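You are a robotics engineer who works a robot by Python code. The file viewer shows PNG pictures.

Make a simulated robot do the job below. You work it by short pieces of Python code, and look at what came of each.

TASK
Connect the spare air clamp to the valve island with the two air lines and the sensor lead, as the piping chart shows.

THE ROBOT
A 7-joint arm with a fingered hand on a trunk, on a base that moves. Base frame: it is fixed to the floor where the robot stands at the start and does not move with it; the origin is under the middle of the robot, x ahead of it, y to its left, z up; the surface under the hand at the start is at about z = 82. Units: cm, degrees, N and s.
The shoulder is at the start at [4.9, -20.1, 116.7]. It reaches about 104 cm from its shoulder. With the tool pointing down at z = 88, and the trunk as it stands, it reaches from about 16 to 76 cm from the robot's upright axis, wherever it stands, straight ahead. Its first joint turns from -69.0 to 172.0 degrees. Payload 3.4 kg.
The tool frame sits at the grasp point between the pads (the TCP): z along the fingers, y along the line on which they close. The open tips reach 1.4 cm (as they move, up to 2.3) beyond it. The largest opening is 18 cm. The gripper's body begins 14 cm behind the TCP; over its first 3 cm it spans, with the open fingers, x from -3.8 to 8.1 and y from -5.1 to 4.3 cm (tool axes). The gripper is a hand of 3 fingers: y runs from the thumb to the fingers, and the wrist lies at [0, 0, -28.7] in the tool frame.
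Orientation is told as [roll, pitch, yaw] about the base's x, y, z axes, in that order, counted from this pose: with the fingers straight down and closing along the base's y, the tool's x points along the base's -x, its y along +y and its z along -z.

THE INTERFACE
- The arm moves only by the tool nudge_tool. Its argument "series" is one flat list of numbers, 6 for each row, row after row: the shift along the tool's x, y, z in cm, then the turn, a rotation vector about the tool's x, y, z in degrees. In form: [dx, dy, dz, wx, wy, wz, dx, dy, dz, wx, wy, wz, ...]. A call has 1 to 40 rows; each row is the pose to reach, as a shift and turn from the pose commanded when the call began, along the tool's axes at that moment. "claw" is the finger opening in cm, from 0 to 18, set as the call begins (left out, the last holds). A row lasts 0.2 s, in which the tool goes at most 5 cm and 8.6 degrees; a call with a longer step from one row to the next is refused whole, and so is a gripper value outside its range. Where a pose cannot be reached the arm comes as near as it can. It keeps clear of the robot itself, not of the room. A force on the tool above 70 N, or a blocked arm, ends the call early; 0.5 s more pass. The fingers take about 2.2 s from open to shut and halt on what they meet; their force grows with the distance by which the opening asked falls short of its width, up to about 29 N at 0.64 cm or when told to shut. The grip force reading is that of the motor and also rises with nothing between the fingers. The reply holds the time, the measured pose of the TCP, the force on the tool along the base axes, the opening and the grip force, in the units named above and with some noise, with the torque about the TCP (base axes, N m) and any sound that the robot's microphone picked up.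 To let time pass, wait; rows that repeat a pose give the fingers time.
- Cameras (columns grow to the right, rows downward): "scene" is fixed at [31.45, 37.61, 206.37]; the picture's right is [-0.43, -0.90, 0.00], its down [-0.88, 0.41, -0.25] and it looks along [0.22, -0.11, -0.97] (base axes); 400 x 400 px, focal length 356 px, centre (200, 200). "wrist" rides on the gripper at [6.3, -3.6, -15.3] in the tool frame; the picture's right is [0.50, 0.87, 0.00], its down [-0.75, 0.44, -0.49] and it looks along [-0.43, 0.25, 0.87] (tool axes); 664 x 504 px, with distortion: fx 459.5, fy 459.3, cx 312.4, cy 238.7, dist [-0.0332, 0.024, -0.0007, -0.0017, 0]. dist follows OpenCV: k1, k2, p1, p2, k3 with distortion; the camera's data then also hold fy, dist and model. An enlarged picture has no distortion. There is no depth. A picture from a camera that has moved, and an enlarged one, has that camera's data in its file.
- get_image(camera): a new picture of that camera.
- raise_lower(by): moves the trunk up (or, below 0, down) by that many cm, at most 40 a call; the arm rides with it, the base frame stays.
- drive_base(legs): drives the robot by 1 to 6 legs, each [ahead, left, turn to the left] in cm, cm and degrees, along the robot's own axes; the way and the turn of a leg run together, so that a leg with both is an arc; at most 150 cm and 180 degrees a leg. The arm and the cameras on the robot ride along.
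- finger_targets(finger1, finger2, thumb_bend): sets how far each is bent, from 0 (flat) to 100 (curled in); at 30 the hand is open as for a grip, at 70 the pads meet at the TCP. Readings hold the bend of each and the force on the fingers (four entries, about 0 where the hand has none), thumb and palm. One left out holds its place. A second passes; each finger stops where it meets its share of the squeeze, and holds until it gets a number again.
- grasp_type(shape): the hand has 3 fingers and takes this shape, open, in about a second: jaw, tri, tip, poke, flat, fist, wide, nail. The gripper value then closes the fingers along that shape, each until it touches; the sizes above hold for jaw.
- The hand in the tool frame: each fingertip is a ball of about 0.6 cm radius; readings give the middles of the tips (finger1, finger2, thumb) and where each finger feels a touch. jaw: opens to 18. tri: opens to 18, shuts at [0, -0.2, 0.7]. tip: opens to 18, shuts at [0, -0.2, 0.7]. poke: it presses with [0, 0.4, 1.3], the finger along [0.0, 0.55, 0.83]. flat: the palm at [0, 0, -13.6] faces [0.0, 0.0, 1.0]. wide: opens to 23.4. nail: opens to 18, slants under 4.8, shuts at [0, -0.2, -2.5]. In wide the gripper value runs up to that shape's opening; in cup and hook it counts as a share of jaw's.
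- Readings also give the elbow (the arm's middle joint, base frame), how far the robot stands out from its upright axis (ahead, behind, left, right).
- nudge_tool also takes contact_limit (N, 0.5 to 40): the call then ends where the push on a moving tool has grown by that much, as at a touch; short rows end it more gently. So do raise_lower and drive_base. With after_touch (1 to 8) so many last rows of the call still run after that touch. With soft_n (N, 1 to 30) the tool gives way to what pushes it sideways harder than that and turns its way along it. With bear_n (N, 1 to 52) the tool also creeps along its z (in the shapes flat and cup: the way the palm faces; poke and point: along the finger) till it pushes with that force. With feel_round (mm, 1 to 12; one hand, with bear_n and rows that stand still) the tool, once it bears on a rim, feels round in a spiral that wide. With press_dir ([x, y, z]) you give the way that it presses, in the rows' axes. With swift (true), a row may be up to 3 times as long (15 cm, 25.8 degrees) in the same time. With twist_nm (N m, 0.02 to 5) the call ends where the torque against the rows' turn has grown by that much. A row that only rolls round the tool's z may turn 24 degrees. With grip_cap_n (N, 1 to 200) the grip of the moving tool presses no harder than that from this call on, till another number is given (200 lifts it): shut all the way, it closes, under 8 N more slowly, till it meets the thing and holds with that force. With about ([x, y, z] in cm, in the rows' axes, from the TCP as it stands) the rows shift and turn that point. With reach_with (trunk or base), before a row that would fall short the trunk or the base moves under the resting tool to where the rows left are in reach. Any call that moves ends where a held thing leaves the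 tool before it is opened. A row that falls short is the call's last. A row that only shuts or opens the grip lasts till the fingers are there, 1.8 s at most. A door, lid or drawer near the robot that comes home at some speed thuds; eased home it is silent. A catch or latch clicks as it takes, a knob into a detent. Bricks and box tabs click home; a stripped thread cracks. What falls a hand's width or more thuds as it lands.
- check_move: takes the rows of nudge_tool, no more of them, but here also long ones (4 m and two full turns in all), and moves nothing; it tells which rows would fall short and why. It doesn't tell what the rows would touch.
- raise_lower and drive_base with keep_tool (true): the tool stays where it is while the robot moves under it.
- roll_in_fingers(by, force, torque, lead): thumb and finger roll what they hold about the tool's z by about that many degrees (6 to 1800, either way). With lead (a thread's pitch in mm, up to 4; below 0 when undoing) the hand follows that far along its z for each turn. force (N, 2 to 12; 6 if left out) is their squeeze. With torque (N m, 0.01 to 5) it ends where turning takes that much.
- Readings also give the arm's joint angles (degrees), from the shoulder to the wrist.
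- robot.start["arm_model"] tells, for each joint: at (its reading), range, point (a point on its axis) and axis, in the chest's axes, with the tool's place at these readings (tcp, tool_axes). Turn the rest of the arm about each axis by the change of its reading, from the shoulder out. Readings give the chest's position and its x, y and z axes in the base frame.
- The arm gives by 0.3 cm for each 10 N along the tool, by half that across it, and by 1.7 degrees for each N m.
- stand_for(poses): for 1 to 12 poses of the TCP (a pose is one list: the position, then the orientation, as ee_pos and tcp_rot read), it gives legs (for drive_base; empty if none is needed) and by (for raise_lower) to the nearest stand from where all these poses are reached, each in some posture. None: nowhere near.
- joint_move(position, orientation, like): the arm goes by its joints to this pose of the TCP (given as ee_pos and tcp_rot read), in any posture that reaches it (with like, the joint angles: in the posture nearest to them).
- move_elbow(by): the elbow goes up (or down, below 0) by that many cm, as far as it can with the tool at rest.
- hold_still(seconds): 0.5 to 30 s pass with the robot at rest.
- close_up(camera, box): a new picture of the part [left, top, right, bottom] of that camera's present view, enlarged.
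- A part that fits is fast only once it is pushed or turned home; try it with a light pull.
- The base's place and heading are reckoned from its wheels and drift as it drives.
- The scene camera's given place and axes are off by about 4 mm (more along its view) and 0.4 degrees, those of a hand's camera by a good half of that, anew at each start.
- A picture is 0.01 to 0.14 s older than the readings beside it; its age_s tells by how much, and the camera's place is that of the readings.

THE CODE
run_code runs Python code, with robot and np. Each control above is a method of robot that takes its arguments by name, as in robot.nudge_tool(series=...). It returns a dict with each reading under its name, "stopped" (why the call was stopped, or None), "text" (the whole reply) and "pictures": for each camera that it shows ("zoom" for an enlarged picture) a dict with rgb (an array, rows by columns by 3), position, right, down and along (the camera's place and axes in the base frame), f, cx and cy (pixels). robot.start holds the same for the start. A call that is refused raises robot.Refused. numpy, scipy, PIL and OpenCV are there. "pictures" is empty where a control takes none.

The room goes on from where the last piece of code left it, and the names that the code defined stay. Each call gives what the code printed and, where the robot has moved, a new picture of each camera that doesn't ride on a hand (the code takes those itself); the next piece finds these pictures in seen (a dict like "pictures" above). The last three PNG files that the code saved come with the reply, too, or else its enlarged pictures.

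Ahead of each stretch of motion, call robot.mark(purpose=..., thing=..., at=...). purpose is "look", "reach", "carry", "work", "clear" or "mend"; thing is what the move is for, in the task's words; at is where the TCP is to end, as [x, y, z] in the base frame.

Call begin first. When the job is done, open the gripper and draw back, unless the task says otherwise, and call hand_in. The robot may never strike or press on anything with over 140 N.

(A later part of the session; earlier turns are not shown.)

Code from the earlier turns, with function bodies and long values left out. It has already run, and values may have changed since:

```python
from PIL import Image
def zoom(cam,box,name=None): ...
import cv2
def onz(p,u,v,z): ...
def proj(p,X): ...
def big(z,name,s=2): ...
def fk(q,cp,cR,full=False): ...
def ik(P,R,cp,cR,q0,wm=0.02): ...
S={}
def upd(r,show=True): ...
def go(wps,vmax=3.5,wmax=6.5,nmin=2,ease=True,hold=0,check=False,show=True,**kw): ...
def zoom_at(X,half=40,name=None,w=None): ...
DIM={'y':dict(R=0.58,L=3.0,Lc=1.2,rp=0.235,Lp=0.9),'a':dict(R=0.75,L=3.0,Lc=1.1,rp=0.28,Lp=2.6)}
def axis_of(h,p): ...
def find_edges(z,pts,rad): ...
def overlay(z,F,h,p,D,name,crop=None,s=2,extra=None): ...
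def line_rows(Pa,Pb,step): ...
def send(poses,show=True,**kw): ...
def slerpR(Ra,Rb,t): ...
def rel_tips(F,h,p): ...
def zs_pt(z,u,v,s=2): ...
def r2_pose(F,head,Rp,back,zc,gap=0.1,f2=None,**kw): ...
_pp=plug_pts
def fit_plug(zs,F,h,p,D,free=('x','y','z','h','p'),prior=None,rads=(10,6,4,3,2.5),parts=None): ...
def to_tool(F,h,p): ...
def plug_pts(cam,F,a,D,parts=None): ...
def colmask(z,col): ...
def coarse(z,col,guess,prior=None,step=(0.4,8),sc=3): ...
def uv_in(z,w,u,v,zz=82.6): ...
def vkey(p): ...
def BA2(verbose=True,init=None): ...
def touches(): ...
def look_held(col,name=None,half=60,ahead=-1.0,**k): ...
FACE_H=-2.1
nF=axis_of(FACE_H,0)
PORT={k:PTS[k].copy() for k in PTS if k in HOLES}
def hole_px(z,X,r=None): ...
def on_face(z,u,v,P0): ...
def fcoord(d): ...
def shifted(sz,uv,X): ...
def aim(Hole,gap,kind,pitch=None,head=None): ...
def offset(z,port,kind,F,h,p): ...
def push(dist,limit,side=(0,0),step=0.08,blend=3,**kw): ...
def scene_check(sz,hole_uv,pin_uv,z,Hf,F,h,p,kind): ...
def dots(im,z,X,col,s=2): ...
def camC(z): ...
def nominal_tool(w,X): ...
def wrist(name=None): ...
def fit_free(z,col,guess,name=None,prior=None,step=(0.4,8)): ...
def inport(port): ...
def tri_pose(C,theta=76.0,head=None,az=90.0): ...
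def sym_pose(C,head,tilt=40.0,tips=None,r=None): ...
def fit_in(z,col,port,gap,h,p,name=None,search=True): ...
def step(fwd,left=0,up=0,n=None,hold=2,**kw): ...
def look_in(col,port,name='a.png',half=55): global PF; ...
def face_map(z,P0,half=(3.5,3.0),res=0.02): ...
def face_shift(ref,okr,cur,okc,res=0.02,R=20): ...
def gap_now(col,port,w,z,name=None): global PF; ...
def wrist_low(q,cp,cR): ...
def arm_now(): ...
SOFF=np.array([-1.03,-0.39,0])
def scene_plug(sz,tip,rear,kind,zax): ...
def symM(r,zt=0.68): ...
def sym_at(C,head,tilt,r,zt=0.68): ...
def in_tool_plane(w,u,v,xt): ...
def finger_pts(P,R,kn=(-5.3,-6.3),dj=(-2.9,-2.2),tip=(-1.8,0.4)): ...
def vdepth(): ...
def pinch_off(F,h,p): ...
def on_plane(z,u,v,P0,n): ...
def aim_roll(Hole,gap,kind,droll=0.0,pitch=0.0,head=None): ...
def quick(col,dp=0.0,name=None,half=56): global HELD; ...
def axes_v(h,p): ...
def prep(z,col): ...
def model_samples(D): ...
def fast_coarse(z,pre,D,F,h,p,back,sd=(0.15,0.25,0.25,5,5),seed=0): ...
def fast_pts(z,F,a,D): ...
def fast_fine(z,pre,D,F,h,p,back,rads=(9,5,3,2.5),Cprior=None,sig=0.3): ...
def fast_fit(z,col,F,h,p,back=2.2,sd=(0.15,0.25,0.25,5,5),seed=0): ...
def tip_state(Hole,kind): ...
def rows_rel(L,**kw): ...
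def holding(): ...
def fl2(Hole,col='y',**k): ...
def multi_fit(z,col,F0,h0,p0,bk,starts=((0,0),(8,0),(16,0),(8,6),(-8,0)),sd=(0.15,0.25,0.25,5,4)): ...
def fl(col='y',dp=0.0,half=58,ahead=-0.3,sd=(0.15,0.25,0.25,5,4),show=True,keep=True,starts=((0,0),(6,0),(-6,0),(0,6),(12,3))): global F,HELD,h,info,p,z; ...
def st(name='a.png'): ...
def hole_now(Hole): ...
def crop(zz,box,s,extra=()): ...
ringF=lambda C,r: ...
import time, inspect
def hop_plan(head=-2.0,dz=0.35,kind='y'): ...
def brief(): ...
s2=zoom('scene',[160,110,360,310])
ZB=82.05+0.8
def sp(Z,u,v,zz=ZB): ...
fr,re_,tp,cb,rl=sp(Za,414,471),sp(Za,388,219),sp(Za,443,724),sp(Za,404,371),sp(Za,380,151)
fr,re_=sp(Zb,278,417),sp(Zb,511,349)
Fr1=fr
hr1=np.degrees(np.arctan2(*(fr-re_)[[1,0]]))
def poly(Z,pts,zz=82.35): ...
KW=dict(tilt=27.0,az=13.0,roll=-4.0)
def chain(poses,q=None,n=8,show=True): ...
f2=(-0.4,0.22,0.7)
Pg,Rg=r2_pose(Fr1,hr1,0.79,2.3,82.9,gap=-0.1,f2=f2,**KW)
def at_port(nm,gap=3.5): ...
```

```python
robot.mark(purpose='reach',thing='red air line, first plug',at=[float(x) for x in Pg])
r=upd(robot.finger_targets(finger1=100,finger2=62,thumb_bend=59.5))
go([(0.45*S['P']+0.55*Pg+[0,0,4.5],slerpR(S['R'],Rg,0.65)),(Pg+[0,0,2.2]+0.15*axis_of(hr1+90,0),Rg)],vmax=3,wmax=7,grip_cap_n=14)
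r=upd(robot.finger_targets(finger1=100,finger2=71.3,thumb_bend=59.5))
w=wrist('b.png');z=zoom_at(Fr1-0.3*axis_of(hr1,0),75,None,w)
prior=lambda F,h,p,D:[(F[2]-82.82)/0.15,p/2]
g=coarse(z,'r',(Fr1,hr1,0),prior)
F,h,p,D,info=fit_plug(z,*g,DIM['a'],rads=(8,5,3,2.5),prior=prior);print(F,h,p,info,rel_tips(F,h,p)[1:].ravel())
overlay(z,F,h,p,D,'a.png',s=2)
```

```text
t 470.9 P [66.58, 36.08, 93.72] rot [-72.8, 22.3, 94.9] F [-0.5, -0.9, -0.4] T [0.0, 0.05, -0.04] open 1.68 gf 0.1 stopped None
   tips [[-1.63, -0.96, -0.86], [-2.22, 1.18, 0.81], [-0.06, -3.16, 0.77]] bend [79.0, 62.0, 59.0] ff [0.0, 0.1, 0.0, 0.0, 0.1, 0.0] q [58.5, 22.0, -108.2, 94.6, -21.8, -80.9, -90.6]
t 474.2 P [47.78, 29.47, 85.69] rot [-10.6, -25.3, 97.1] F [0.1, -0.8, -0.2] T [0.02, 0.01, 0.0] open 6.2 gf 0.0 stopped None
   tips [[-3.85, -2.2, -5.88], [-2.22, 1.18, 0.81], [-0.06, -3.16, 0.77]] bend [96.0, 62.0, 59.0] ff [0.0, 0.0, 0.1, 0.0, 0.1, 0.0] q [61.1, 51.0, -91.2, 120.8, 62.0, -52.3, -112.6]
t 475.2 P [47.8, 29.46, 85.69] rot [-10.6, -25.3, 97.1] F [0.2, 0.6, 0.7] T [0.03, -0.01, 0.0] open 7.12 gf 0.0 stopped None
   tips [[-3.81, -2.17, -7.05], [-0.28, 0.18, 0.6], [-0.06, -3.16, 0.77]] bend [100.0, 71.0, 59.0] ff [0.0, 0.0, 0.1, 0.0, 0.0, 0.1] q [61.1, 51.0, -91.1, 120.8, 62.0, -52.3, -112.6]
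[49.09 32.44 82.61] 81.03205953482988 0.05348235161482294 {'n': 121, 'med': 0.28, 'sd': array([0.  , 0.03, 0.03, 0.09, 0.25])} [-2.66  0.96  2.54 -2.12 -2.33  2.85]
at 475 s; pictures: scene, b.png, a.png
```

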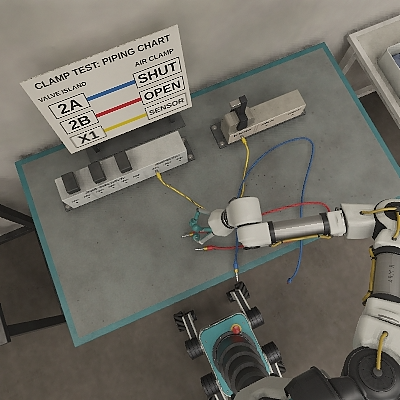

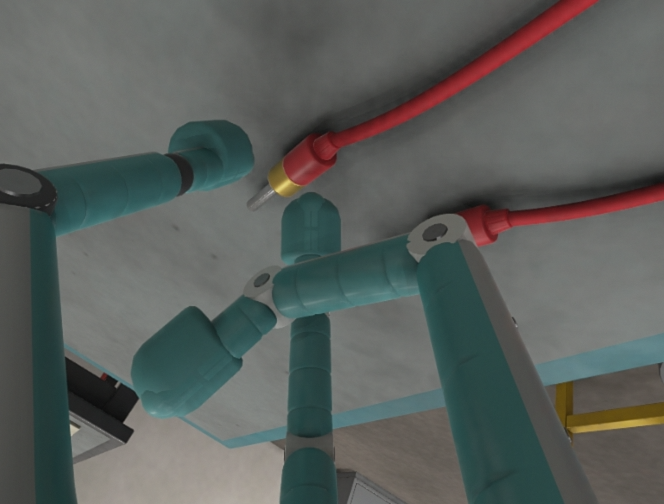

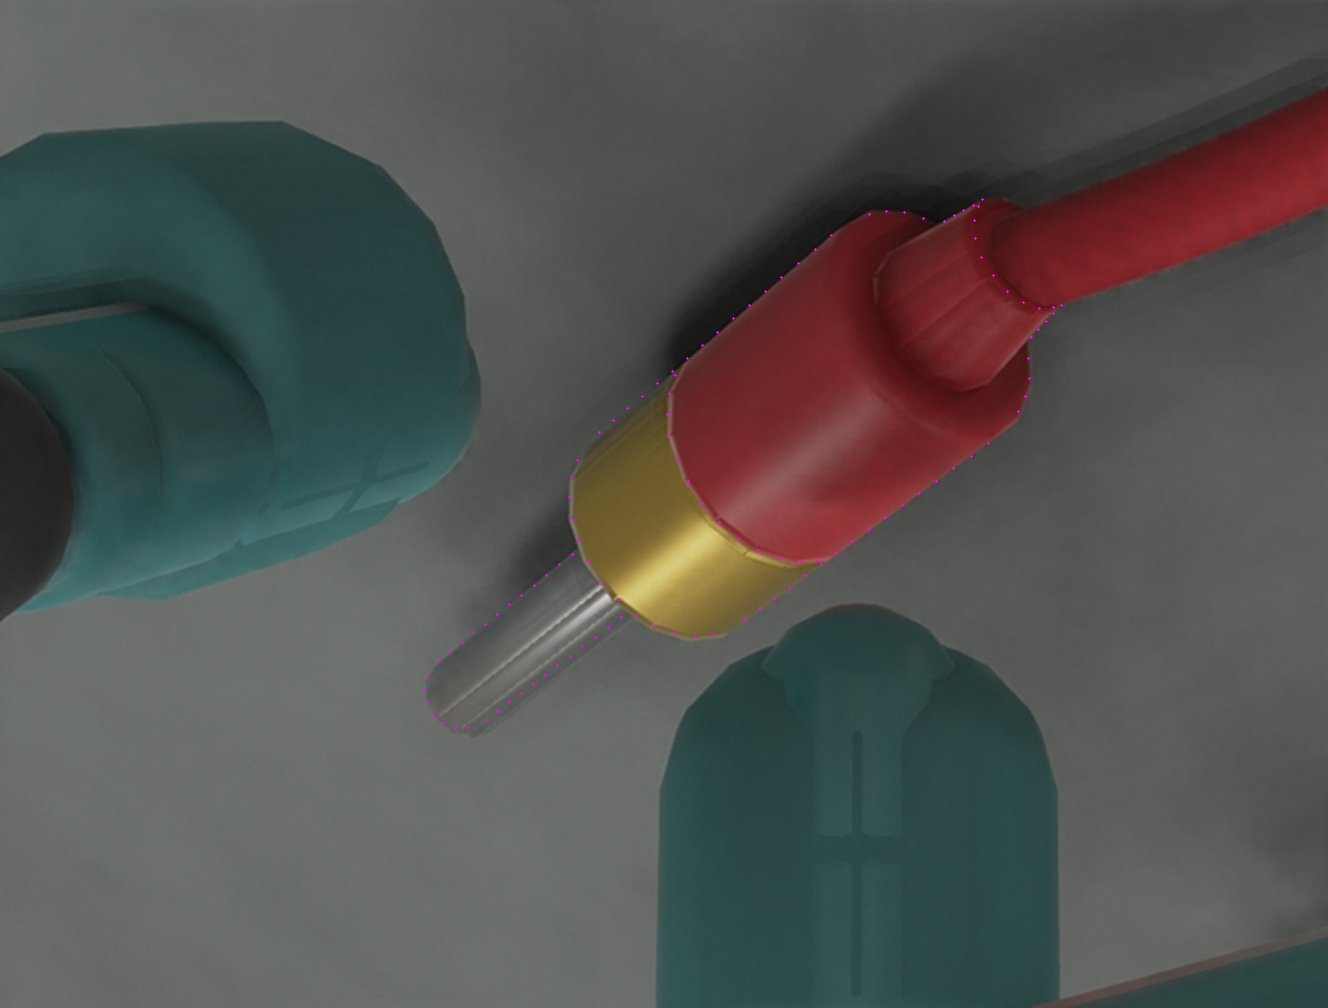

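```python
zA=z;Fy,hy=F+[0,0,0.1],h
Pg,Rg=r2_pose(Fy,hy,0.78,2.3,82.9,gap=0.0,**KW)
L=line_rows(S['P'],Pg+[0,0,0.35],0.45)
send([(q+0.12*axis_of(hy+90,0)*np.sin(np.pi*(i+1)/len(L)),slerpR(S['R'],Rg,(i+1)/len(L))) for i,q in enumerate(L)]+[(q,Rg) for q in line_rows(Pg+[0,0,0.35],Pg-[0,0,0.5],0.09)],contact_limit=1.8);touches()
w=wrist();zB=zoom_at(Fy-0.3*axis_of(hy,0),75,None,w)
F,h,p,D,info=fit_plug(zB,Fy,hy,0,DIM['a'],rads=(14,8,5,3,2.5),prior=prior);print(F,h,p,info,rel_tips(F,h,p)[1:].ravel())
overlay(zB,F,h,p,D,'a.png',s=2)
for zz,F_ in ((zA,Fy),(zB,F)):
    F2,h2,p2,D2,info=fit_plug(zz,F_,hy,0,DIM['a'],free=('x','y','z','h','R','Lc','Lp','rp','Lr','r1','r2'),rads=(6,4,3,2.5));print(F2,h2,{k:round(v,3) for k,v in D2.items()},info['med'])
```

```text
t 478.9 P [47.38, 30.1, 83.27] rot [-10.9, -25.2, 97.7] F [-0.3, -0.1, 3.1] T [0.03, -0.01, 0.04] open 7.12 gf 1.2 stopped stopped in row 15: the force on the tool changed by as much as was asked; the commanded pose now lies on the row's line, as far along as the tool got
   tips [[-3.81, -2.17, -7.05], [-0.34, 0.1, 0.59], [-0.06, -3.16, 0.77]] bend [100.0, 71.0, 59.0] ff [0.0, 2.3, 0.0, 0.1, 0.1, 0.0] q [58.8, 49.6, -92.1, 118.8, 59.0, -50.5, -112.8]
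   touch 1 tip [47.32 30.66 82.87] d [-0.14  0.11 -0.77]
[49.09 32.44 82.7 ] 80.0893578753457 -2.065162950640883 {'n': 113, 'med': 0.32, 'sd': array([0.  , 0.03, 0.03, 0.08, 0.21])} [-2.17  1.38  0.04 -1.61 -1.83  0.34]
[49.11 32.35 82.7 ] 80.85714401063514 {'R': np.float64(0.783), 'L': 2.98, 'Lc': np.float64(1.19), 'rp': np.float64(0.246), 'Lp': np.float64(2.935), 'Lr': np.float64(0.72), 'r1': np.float64(0.497), 'r2': np.float64(0.38)} 0.33
Traceback (most recent call last):
  File "code237", line 10, in <module>
    F2,h2,p2,D2,info=fit_plug(zz,F_,hy,0,DIM['a'],free=('x','y','z','h','R','Lc','Lp','rp','Lr','r1','r2'),rads=(6,4,3,2.5));print(F2,h2,{k:round(v,3) for k,v in D2.items()},info['med'])
                     ~~~~~~~~^^^^^^^^^^^^^^^^^^^^^^^^^^^^^^^^^^^^^^^^^^^^^^^^^^^^^^^^^^^^^^^^^^^^^^^^^^^^^^^^^^^^^^^^^^^^^^^
  File "code36", line 29, in fit_plug
    s=least_squares(f,x,loss='cauchy',f_scale=max(0.8,rad/4),x_scale=[{'h':10,'p':10}.get(k,0.3) for k in free],max_nfev=40);x=s.x
  File "code36", line 25, in f
    uv=proj(z,pts[k]);res+=[w*(uv[i]-e)@n for i,e,n,w in L]
                               ~~^^^
IndexError: index 5 is out of bounds for axis 0 with size 4
at 479 s; pictures: scene, a.png
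```

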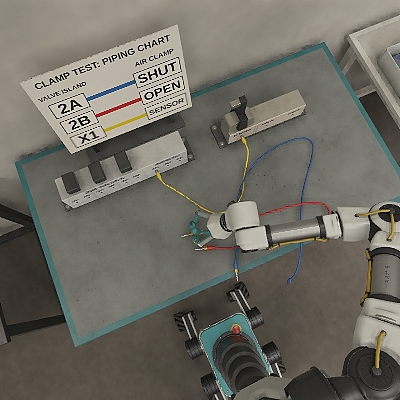

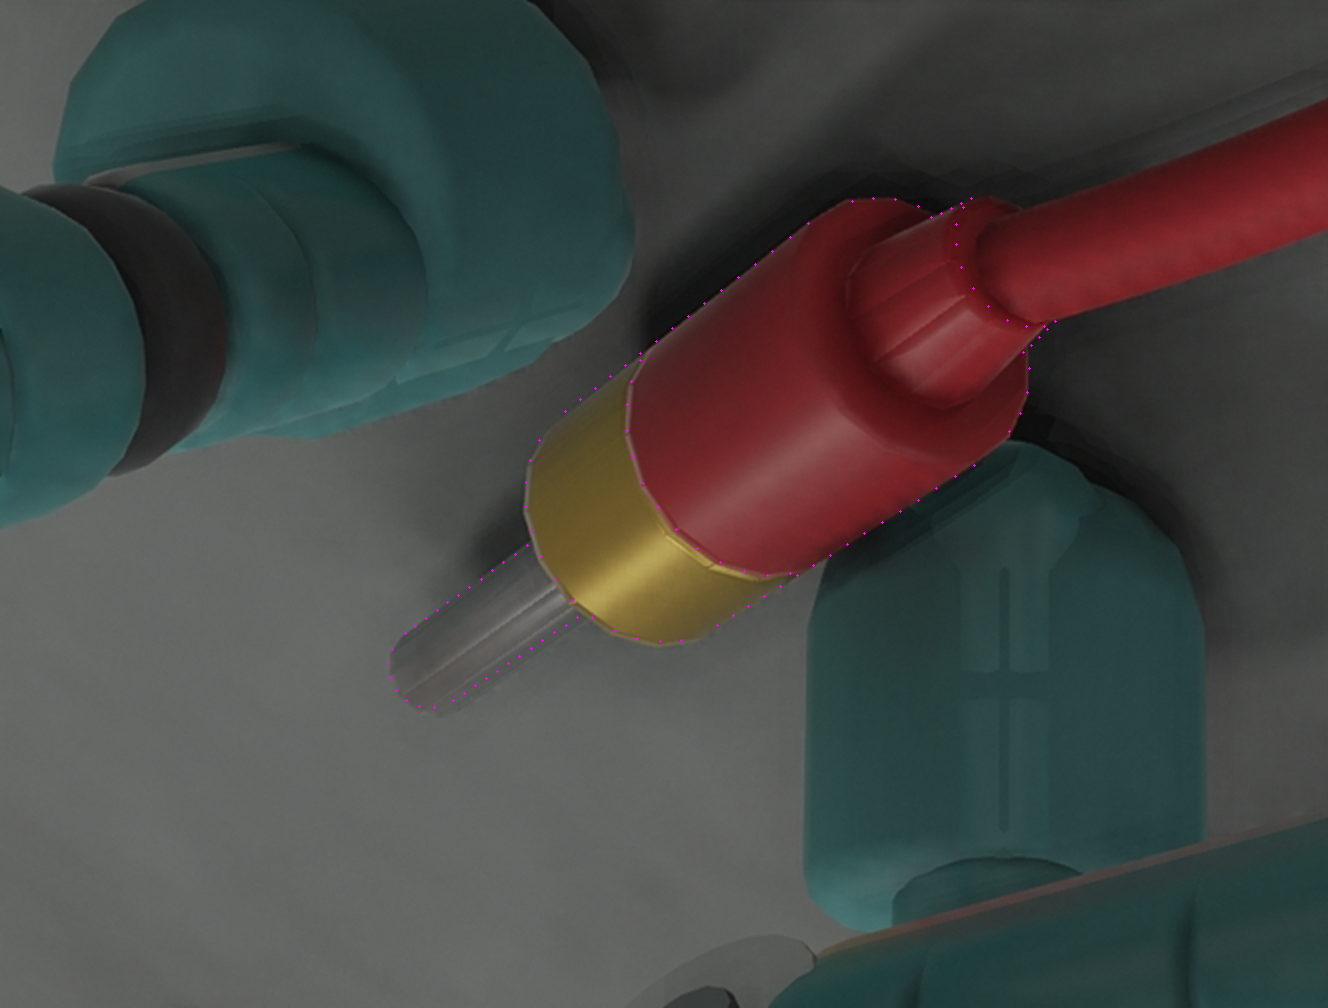

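```python
DIM['a']=dict(R=0.787,L=3.0,Lc=1.2,rp=0.295,Lp=3.0,Lr=0.78,r1=0.5,r2=0.385)
body=['sidep','sidem','band','front','rearB','rear2','relp','relm','relend']
pr0=lambda F,h,p,D:[p/0.05]
res={}
for nm,zz in (('A',zA),('B',zB)):
    for pr_,lab in ((pr0,'p0'),(None,'free')):
        F2,h2,p2,D2,info=fit_plug(zz,np.array([49.09,32.42,82.7]),81,0,DIM['a'],rads=(10,6,4,3,2.5),prior=pr_,parts=body);print(nm,lab,F2,round(h2,2),round(p2,2),info['med'],info['n'])
        res[nm,lab]=(F2,h2,p2)
    F2,h2,p2,D2,info=fit_plug(zz,*res[nm,'p0'],DIM['a'],free=('x','y','z','h','R','Lc','Lr','r1','r2'),rads=(6,4,3,2.5),parts=body);print('   ',F2,round(h2,2),{k:round(float(v),3) for k,v in D2.items()},info['med'])
def crop2(zz,box,s,pose,D,gain=(55,3.2)):
    im=np.asarray(zz['rgb']).astype(float)[box[1]:box[3],box[0]:box[2]];im=np.clip((im-gain[0])*gain[1],0,255).astype(np.uint8)
    im=cv2.resize(im,None,fx=s,fy=s,interpolation=cv2.INTER_CUBIC)
    for u,v in proj(zz,np.vstack(list(plug_pts(zz,pose[0],axis_of(pose[1],pose[2]),D).values()))): cv2.circle(im,(int(round((u-box[0]+.5)*s-.5)),int(round((v-box[1]+.5)*s-.5))),2,(255,0,255),-1)
    return im
Image.fromarray(crop2(zA,(195,240,375,385),6,res['A','p0'],DIM['a'])).save('a.png')
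Image.fromarray(crop2(zB,(180,230,360,375),6,res['B','p0'],DIM['a'])).save('b.png')
Image.fromarray(crop2(zB,(390,85,550,245),6,res['B','p0'],DIM['a'],(0,2.2))).save('c.png')
```

```text
A p0 [49.09 32.46 82.61] 81.3 0.0 0.25 90
A free [49.07 32.43 82.59] 81.79 -1.51 0.21 90
    [49.07 32.52 82.54] 81.41 {'R': 0.791, 'L': 3.0, 'Lc': 1.192, 'rp': 0.295, 'Lp': 3.0, 'Lr': 0.728, 'r1': 0.501, 'r2': 0.384} 0.21
B p0 [49.09 32.56 82.67] 79.94 -0.01 0.46 83
B free [49.09 32.49 82.7 ] 80.29 -1.14 0.25 83
    [49.08 32.7  82.53] 79.9 {'R': 0.803, 'L': 3.0, 'Lc': 1.199, 'rp': 0.295, 'Lp': 3.0, 'Lr': 0.761, 'r1': 0.502, 'r2': 0.379} 0.23
at 479 s; pictures: a.png, b.png, c.png
```

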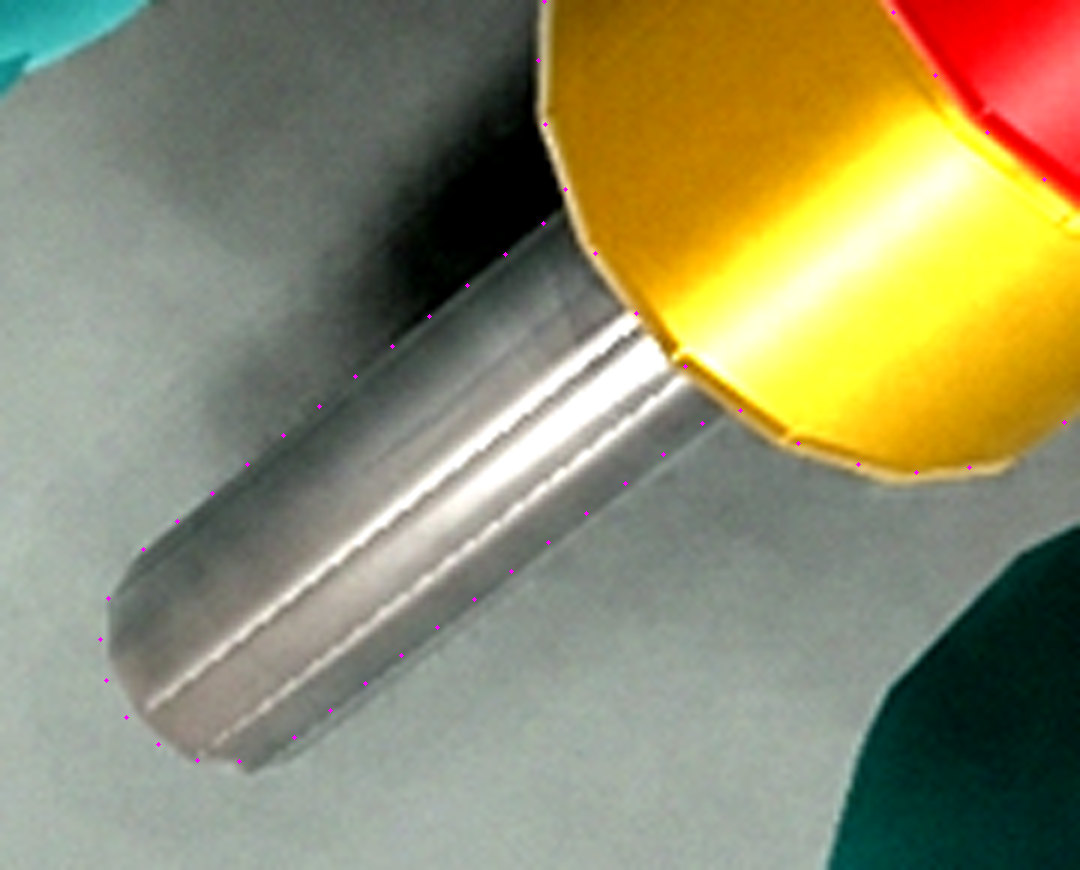

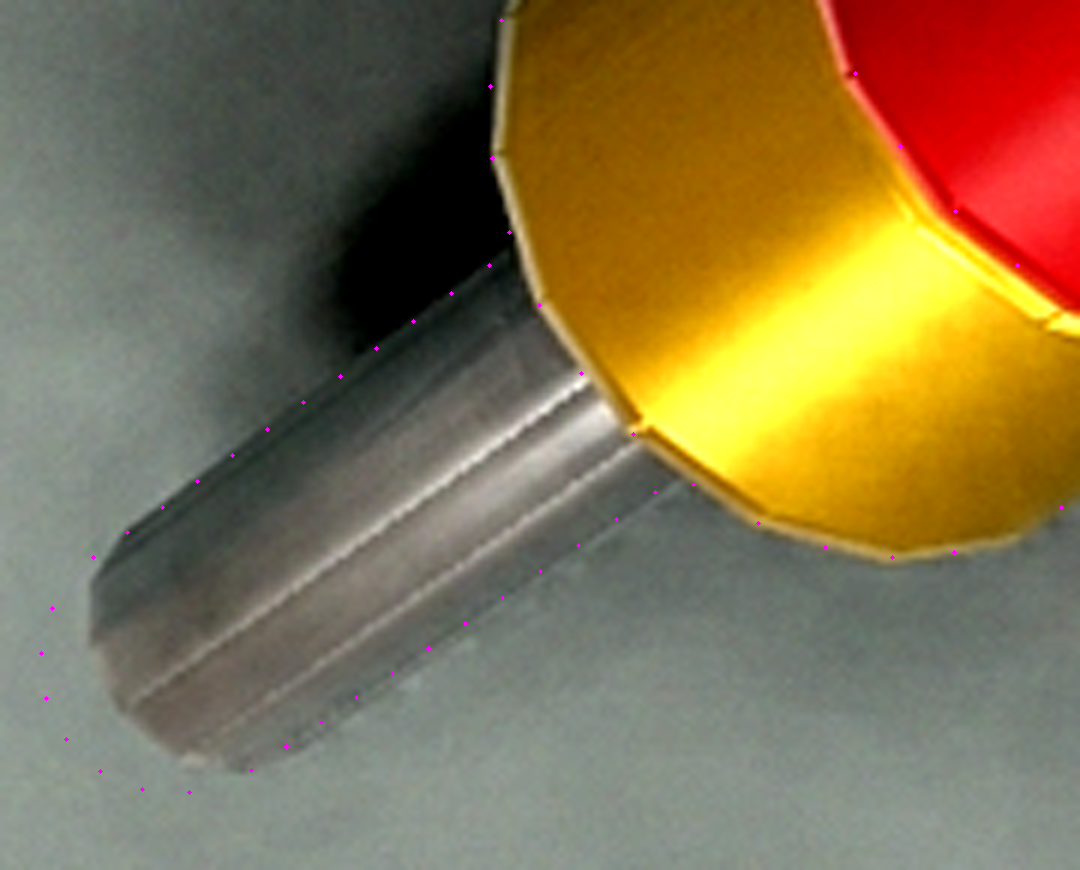

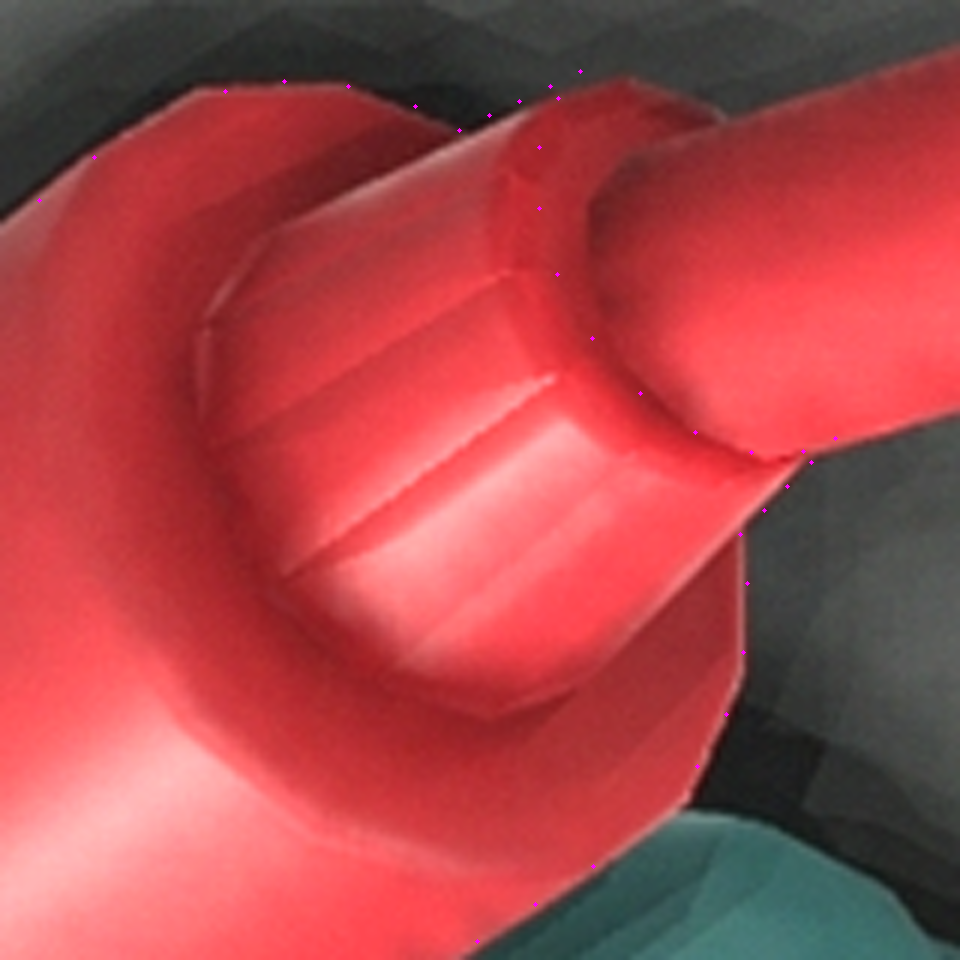

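```python
DIM['a']=dict(R=0.79,L=3.0,Lc=1.195,rp=0.297,Lp=2.97,Lr=0.73,r1=0.5,r2=0.382)
def fast_pts(z,F,a,D,rad=2.5):
    pts=plug_pts(z,F,a,D)
    if D['Lp']>1.5:
        pts.pop('relend',None)
        if rad>3.5: pts.pop('pinp');pts.pop('pinm')
    X=np.vstack(list(pts.values()));N=[]
    for k,Y in pts.items():
        uv=proj(z,Y);tg=np.gradient(uv,axis=0);tg/=np.linalg.norm(tg,axis=1)[:,None]+1e-9;N.append(np.c_[-tg[:,1],tg[:,0]])
    return X,np.vstack(N)
src=inspect.getsource(fast_fine).replace('fast_pts(z,F,a,D)','fast_pts(z,F,a,D,rad)');exec(src);FF_SRC=src
for nm,zz in (('A',zA),('B',zB)):
    for dh,dp,dz in ((0,0,0),(4,3,0.15),(-5,-3,-0.15),(8,-4,0.1)):
        t0=time.time();F0=np.array([49.09,32.44,82.68+dz]);F0=F0+2.3*(axis_of(81+dh,dp)-axis_of(81,0))
        F2,h2,p2,info=multi_fit(zz,'r',F0,81+dh,dp,2.3);print(nm,F2,round(h2,1),round(p2,1),info,'tip',F2+2.67*axis_of(h2,p2),'%.2fs'%(time.time()-t0))
    Image.fromarray(crop2(zz,(180,85,550,385),3,(F2,h2,p2),DIM['a'],(20,2.0))).save(nm.lower()+'.png')
```

```text
A [49.08 32.49 82.58] 81.4 0.2 {'n': 106, 'med': 0.05, 'inl': 97, 'tries': [97]} tip [49.48 35.13 82.58] 0.07s
A [49.08 32.47 82.59] 81.4 0.0 {'n': 106, 'med': 0.11, 'inl': 102, 'tries': [102]} tip [49.48 35.11 82.6 ] 0.05s
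A [49.08 32.5  82.55] 81.3 0.2 {'n': 105, 'med': 0.23, 'inl': 95, 'tries': [95]} tip [49.48 35.14 82.56] 0.04s
A [49.07 32.49 82.56] 81.4 -0.1 {'n': 105, 'med': 0.23, 'inl': 99, 'tries': [99]} tip [49.47 35.13 82.55] 0.04s
B [49.08 32.49 82.67] 80.4 -2.0 {'n': 103, 'med': 0.14, 'inl': 90, 'tries': [87, 88, 88, 86, 90, 90]} tip [49.52 35.12 82.57] 0.36s
B [49.08 32.48 82.67] 80.4 -2.1 {'n': 104, 'med': 0.27, 'inl': 92, 'tries': [92, 87, 89, 89, 89, 87]} tip [49.53 35.11 82.58] 0.35s
B [49.08 32.49 82.67] 80.4 -2.0 {'n': 103, 'med': 0.4, 'inl': 90, 'tries': [36, 88, 86, 87, 89, 90]} tip [49.53 35.12 82.57] 0.35s
B [49.07 32.49 82.66] 80.6 -2.4 {'n': 101, 'med': 0.3, 'inl': 90, 'tries': [90, 89, 87, 36, 89, 90]} tip [49.51 35.12 82.55] 0.37s
at 479 s; pictures: a.png, b.png
```

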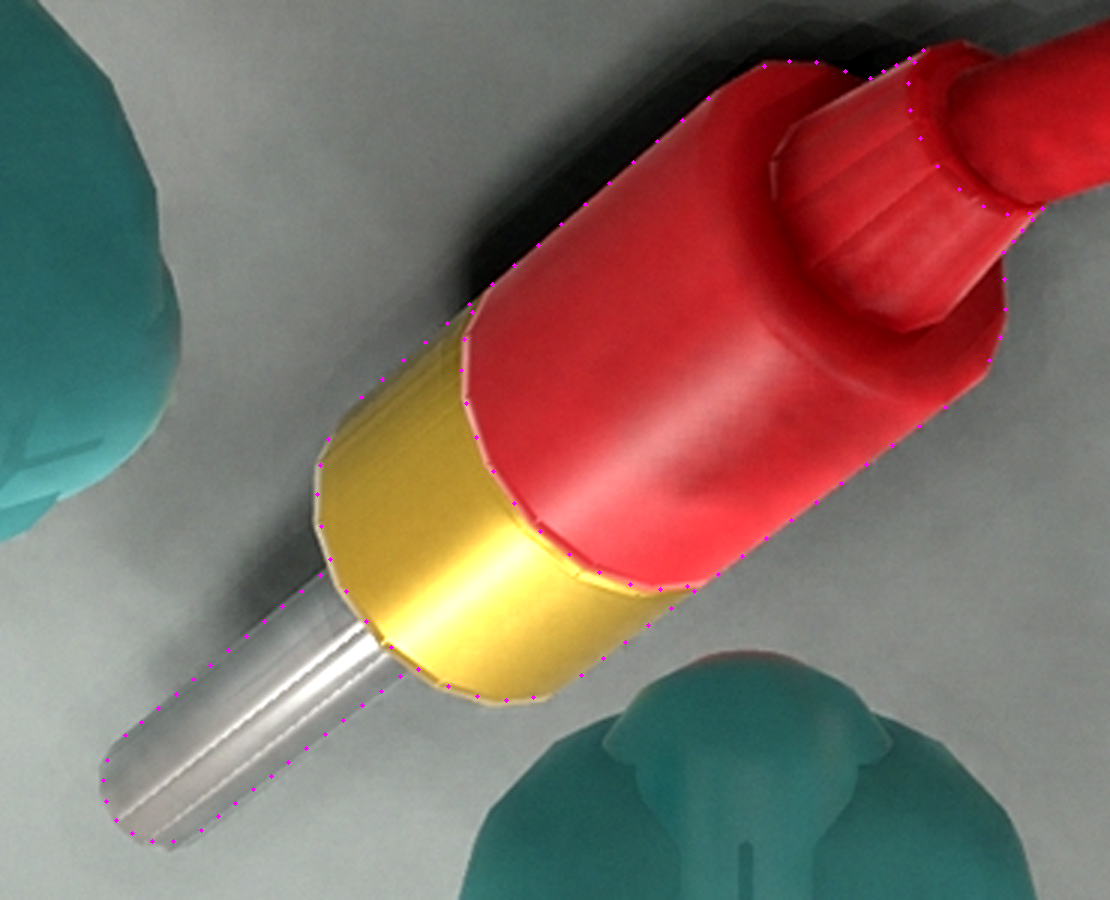

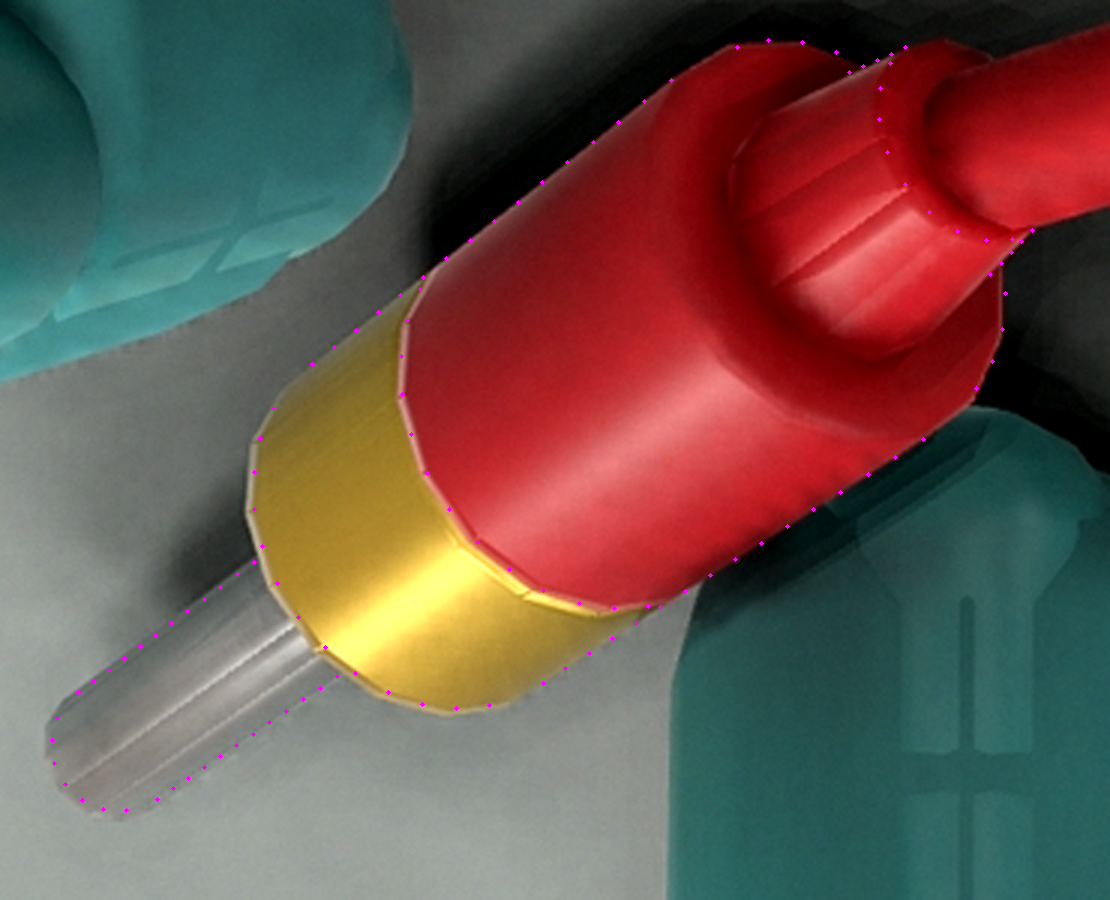

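```python
def multi_fit(z,col,F0,h0,p0,bk,starts=((0,0),(8,0),(16,0),(8,6),(-8,0)),sd=(0.15,0.25,0.25,5,4)):
    D=DIM['y' if col=='y' else 'a'];pre=prep(z,col);C0=F0-bk*axis_of(h0,p0);best=fast_fine(z,pre,D,F0,h0,p0,bk,Cprior=C0);L=[best[3]['inl']]
    for i,(dh,dp) in enumerate(starts):
        if best[3]['inl']>=62 and best[3]['inl']>0.84*best[3]['n']: break
        g=fast_coarse(z,pre,D,C0+bk*axis_of(h0+dh,p0+dp),h0+dh,p0+dp,bk,sd,i)
        r_=fast_fine(z,pre,D,*g,bk,rads=(14,8,4,2.5),Cprior=C0);L.append(r_[3]['inl'])
        if r_[3]['inl']>best[3]['inl']: best=r_
    best[3]['tries']=L;return best
def fa(col,name=None,**k):
    ok=fl(col,half=66,ahead=0.1,**k);T=np.array(S['r']['fingertips'])
    print('    tips',rel_tips(F,h,p)[1:].ravel(),'span %.2f'%np.linalg.norm(T[1]-T[2]),'pin tip',F+2.67*axis_of(h,p))
    if name: overlay(z,F,h,p,DIM['a'],name,s=1)
    return ok
Fy,hy=np.array([49.08,32.48,82.68]),81.0
robot.mark(purpose='reach',thing='red air line, first plug',at=[float(x) for x in S['P']])
r=upd(robot.finger_targets(finger1=100,finger2=71.3,thumb_bend=68.2)); print(r.get('mean force'));touches()
w=wrist('b.png');HELD=to_tool(Fy,hy,0.0)
fa('r','a.png',starts=((0,0),(6,0),(-6,0),(-12,0),(12,3)))
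```

```text
t 480.2 P [47.41, 29.9, 83.35] rot [-10.9, -25.2, 97.7] F [-1.3, -1.4, 5.3] T [0.0, 0.05, -0.01] open 7.29 gf 7.7 stopped None
   tips [[-3.81, -2.17, -7.05], [-0.2, 0.3, 0.72], [-0.01, -2.12, 1.0]] bend [100.0, 71.0, 66.0] ff [0.0, 10.0, 0.1, 0.0, 5.5, 0.0] q [58.8, 49.7, -92.1, 118.9, 59.1, -50.6, -112.8]
[-0.27, -0.35, 2.45]
   touch 1 tip [47.19 30.38 82.74] d [ 0.12  0.16 -0.15]
   touch 2 tip [49.63 30.46 82.83] d [-0.43  0.11 -0.01]
  look: front [48.68 32.4  82.54] head 81.6 pitch -1.2 {'n': 82, 'med': 0.3, 'inl': 71, 'tries': [34, 71], 'ok': True} az 12.6 back 2.05 (0.07, -2.3)
    tips [-2.27  1.14  0.02 -1.83 -1.27  0.12] span 2.44 pin tip [49.08 35.04 82.48]
at 480 s; pictures: scene, b.png, a.png
```

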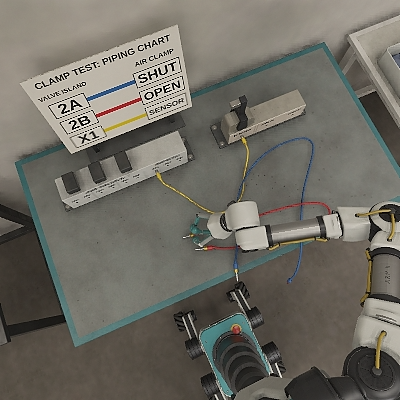

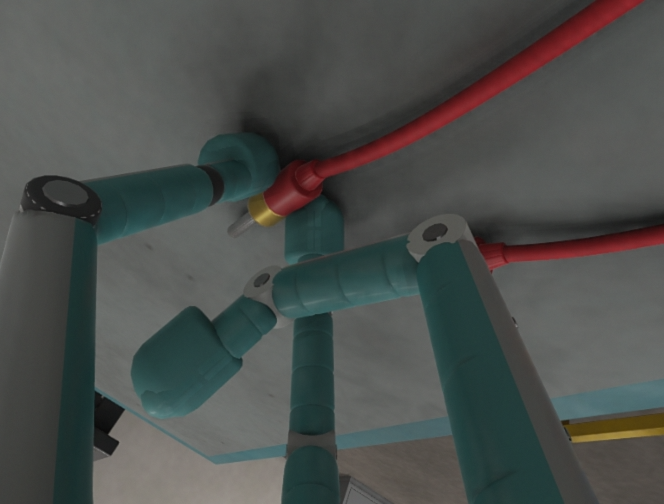

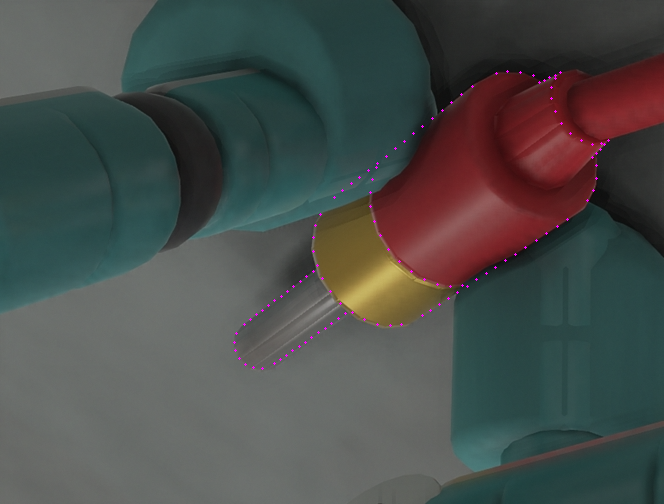

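```python
robot.mark(purpose='carry',thing='red air line, first plug to OPEN',at=[66.0,-8.5,88.3])
rows_rel([(0,0,0.2),(0,0,0.45),(0,0,0.7)]);touches()
fa('r','a.png',starts=((0,0),(6,0),(-6,0),(-12,0),(12,3)));print('   ',vdepth(),HELD[0])
rows_rel([(0,0,0.0)]*3);touches()
fa('r','b.png',starts=((0,0),(6,0),(-6,0)));print('   ',vdepth(),HELD[0])
```

```text
t 481.4 F [0.9, 0.3, 0.2] None ff 2.4 2.6 tips [[-0.99, 0.66, 0.67], [0.03, -1.77, 0.82]] None []
   touch 1 tip [46.8  31.26 83.58] d [ 0.48 -0.14  0.01]
   touch 2 tip [49.33 30.53 83.43] d [-0.58  0.18  0.05]
  look: front [48.54 32.64 83.14] head 72.7 pitch -1.5 {'n': 88, 'med': 0.07, 'inl': 79, 'tries': [27, 79], 'ok': True} az 22.8 back 1.85 (0.11, 3.1)
    tips [-1.88  1.28  0.18 -1.81 -1.35  0.04] span 2.64 pin tip [49.34 35.19 83.07]
    0.59 [-1.94 -1.13  1.73]
  t 482.4 F [-0.1, -0.1, -0.9] [-0.12, 0.0, -0.23] ff 5.0 4.7 tips [[0.07, 0.49, 0.56], [0.02, -1.97, 0.91]] None []
   touch 1 tip [47.08 30.26 83.25] d [0.36 0.1  0.06]
   touch 2 tip [49.54 30.58 83.38] d [-0.53 -0.01 -0.05]
  look: front [47.98 32.19 82.92] head 100.0 pitch -3.7 {'n': 69, 'med': 0.31, 'inl': 61, 'tries': [12, 30, 61, 15], 'ok': True} az -8.4 back 1.83 (0.07, -2.9)
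    tips [-1.77  1.27  0.   -1.88 -1.21  0.13] span 2.49 pin tip [47.52 34.82 82.75]
    0.77 [-1.52 -0.52  1.65]
at 483 s; pictures: scene, a.png, b.png
```

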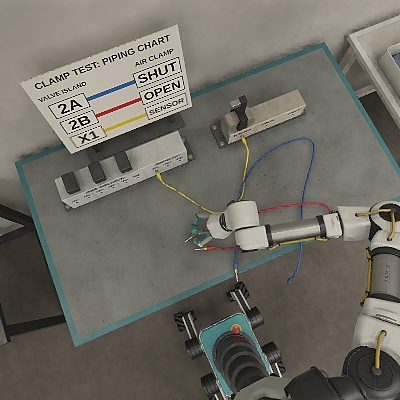

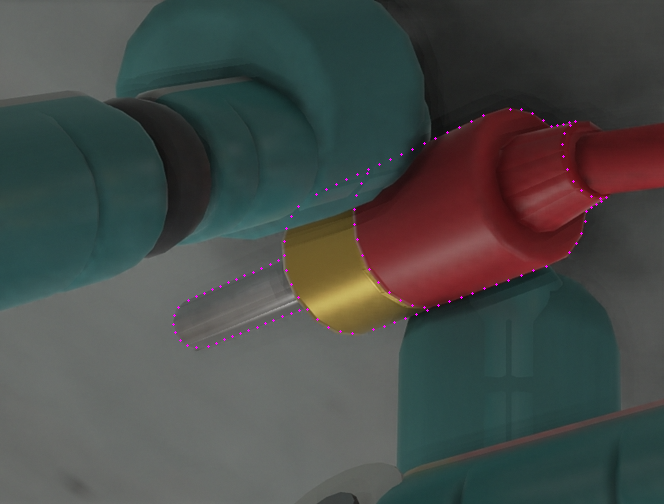

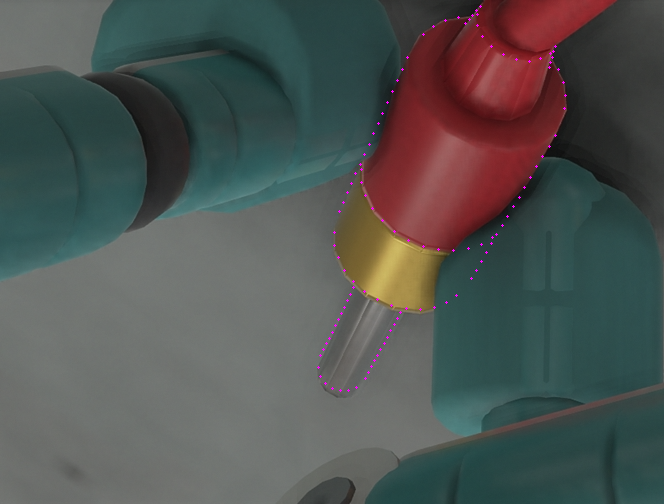

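```python
robot.mark(purpose='mend',thing='red air line, first plug',at=[float(x) for x in S['P']-[0,0,0.25]])
rows_rel([(0,0,-0.15),(0,0,-0.27)],grip_cap_n=20)
r=upd(robot.finger_targets(finger1=100,finger2=69.6,thumb_bend=63));touches()
fa('r','a.png',starts=((0,0),(-8,0),(-16,0),(-24,0),(6,0)),sd=(0.2,0.35,0.25,6,4))
```

```text
t 483.3 F [0.7, 0.0, 0.0] None ff 6.3 6.2 tips [[-0.98, 0.15, 0.68], [0.02, -1.96, 0.94]] None []
t 484.5 P [47.54, 30.05, 83.64] rot [-10.9, -25.1, 97.7] F [0.3, 0.7, -1.5] T [0.01, 0.02, -0.04] open 7.13 gf 0.1 stopped None
   tips [[-3.81, -2.17, -7.05], [-0.75, 0.36, 0.82], [0.05, -2.26, 0.82]] bend [100.0, 69.0, 63.0] ff [0.0, 0.0, 0.0, 0.0, 0.1, 0.0] q [59.1, 49.6, -91.9, 119.0, 59.2, -51.0, -112.6]
  look: front [48.83 32.45 82.59] head 77.1 pitch -2.9 {'n': 89, 'med': 0.46, 'inl': 80, 'tries': [24, 80], 'ok': True} az 17.7 back 1.65 (0.4, -2.4)
    tips [-1.66  1.36  0.34 -1.63 -1.38  0.46] span 2.74 pin tip [49.42 35.05 82.45]
at 485 s; pictures: scene, a.png
```

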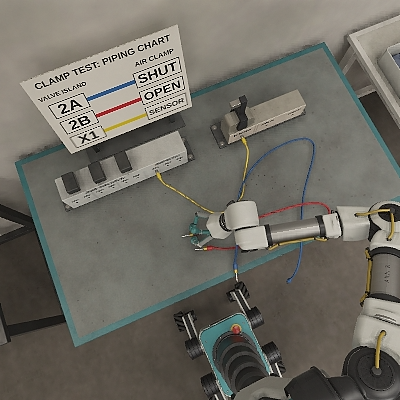

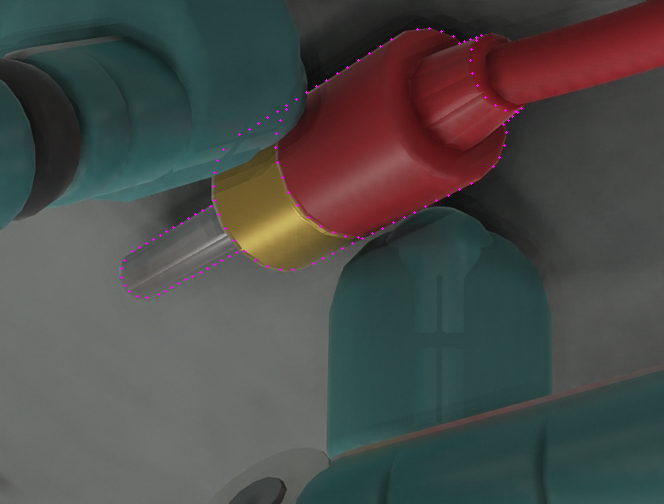

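```python
Fy,hy=F+[0,0,0.08],h
KW=dict(tilt=27.0,az=21.0,roll=-3.0)
Pg,Rg=r2_pose(Fy,hy,0.79,2.35,82.86,gap=-0.05,**KW)
robot.mark(purpose='reach',thing='red air line, first plug',at=[float(x) for x in Pg])
send([(S['P']+(Pg-S['P'])*t,slerpR(S['R'],Rg,t)) for t in (0.3,0.7,1.0)]);touches()
w=wrist();print(rel_tips(Fy,hy,0)[1:].ravel())
r=upd(robot.finger_targets(finger1=100,finger2=70.0,thumb_bend=69.3)); print(r.get('mean force'));touches()
w=wrist();HELD=to_tool(Fy,hy,0.0)
fa('r','a.png',starts=((0,0),(6,0),(-6,0),(-12,0),(12,3)))
r=upd(robot.hold_still(seconds=0.8));touches()
fa('r','b.png',starts=((0,0),(6,0),(-6,0),(-12,0),(12,3)))
```

```text
t 485.6 P [47.17, 29.38, 83.45] rot [-13.2, -23.7, 101.4] F [0.6, 0.4, 0.2] T [0.01, -0.05, -0.02] open 7.13 gf 0.3 stopped None
   tips [[-3.81, -2.17, -7.05], [-0.75, 0.36, 0.82], [0.05, -2.26, 0.82]] bend [100.0, 69.0, 63.0] ff [0.1, 0.1, 0.0, 0.0, 0.2, 0.1] q [58.9, 50.5, -92.7, 119.8, 57.5, -50.5, -115.2]
[-2.63  1.3   0.26 -2.46 -1.42  0.49]
t 486.5 P [47.32, 29.29, 83.57] rot [-13.3, -23.8, 101.6] F [0.9, -0.6, 2.8] T [0.06, -0.06, -0.01] open 7.34 gf 11.2 stopped None
   tips [[-3.81, -2.17, -7.05], [-0.81, 0.69, 0.91], [-0.01, -1.4, 1.02]] bend [100.0, 68.0, 69.0] ff [0.0, 10.9, 0.0, 0.0, 12.2, 0.0] q [59.0, 50.6, -92.6, 119.8, 57.5, -50.5, -115.3]
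[0.81, -0.01, 1.39]
   touch 1 tip [46.63 30.34 82.94] d [ 0.33 -0.11 -0.02]
   touch 2 tip [48.83 29.89 82.96] d [-0.31  0.02 -0.02]
  look: front [48.31 32.41 82.7 ] head 76.5 pitch 0.2 {'n': 80, 'med': 0.45, 'inl': 65, 'tries': [32, 62, 60, 62, 65, 60], 'ok': True} az 21.6 back 2.31 (0.26, -0.5)
    tips [-2.34  1.11  0.25 -2.27 -1.13  0.27] span 2.24 pin tip [48.94 35.   82.71]
t 487.3 P [47.3, 29.3, 83.55] rot [-13.3, -23.8, 101.5] F [1.1, 0.2, 3.0] T [0.03, -0.03, 0.01] open 7.34 gf 11.8 stopped None
   tips [[-3.81, -2.17, -7.05], [-0.79, 0.64, 0.83], [-0.01, -1.4, 1.02]] bend [100.0, 68.0, 69.0] ff [0.1, 11.1, 0.0, 0.0, 12.8, 0.0] q [59.0, 50.6, -92.6, 119.8, 57.5, -50.5, -115.3]
   touch 1 tip [46.66 30.3  83.  ] d [ 0.24 -0.15 -0.05]
   touch 2 tip [48.81 29.89 82.94] d [-0.3   0.11  0.02]
  look: front [48.3  32.39 82.71] head 76.9 pitch 0.2 {'n': 77, 'med': 0.43, 'inl': 61, 'tries': [60, 61, 60, 61, 61, 60], 'ok': True} az 21.1 back 2.31 (0.26, 1.4)
    tips [-2.35  1.08  0.29 -2.26 -1.11  0.23] span 2.19 pin tip [48.9  34.99 82.73]
at 487 s; pictures: scene, a.png, b.png
```

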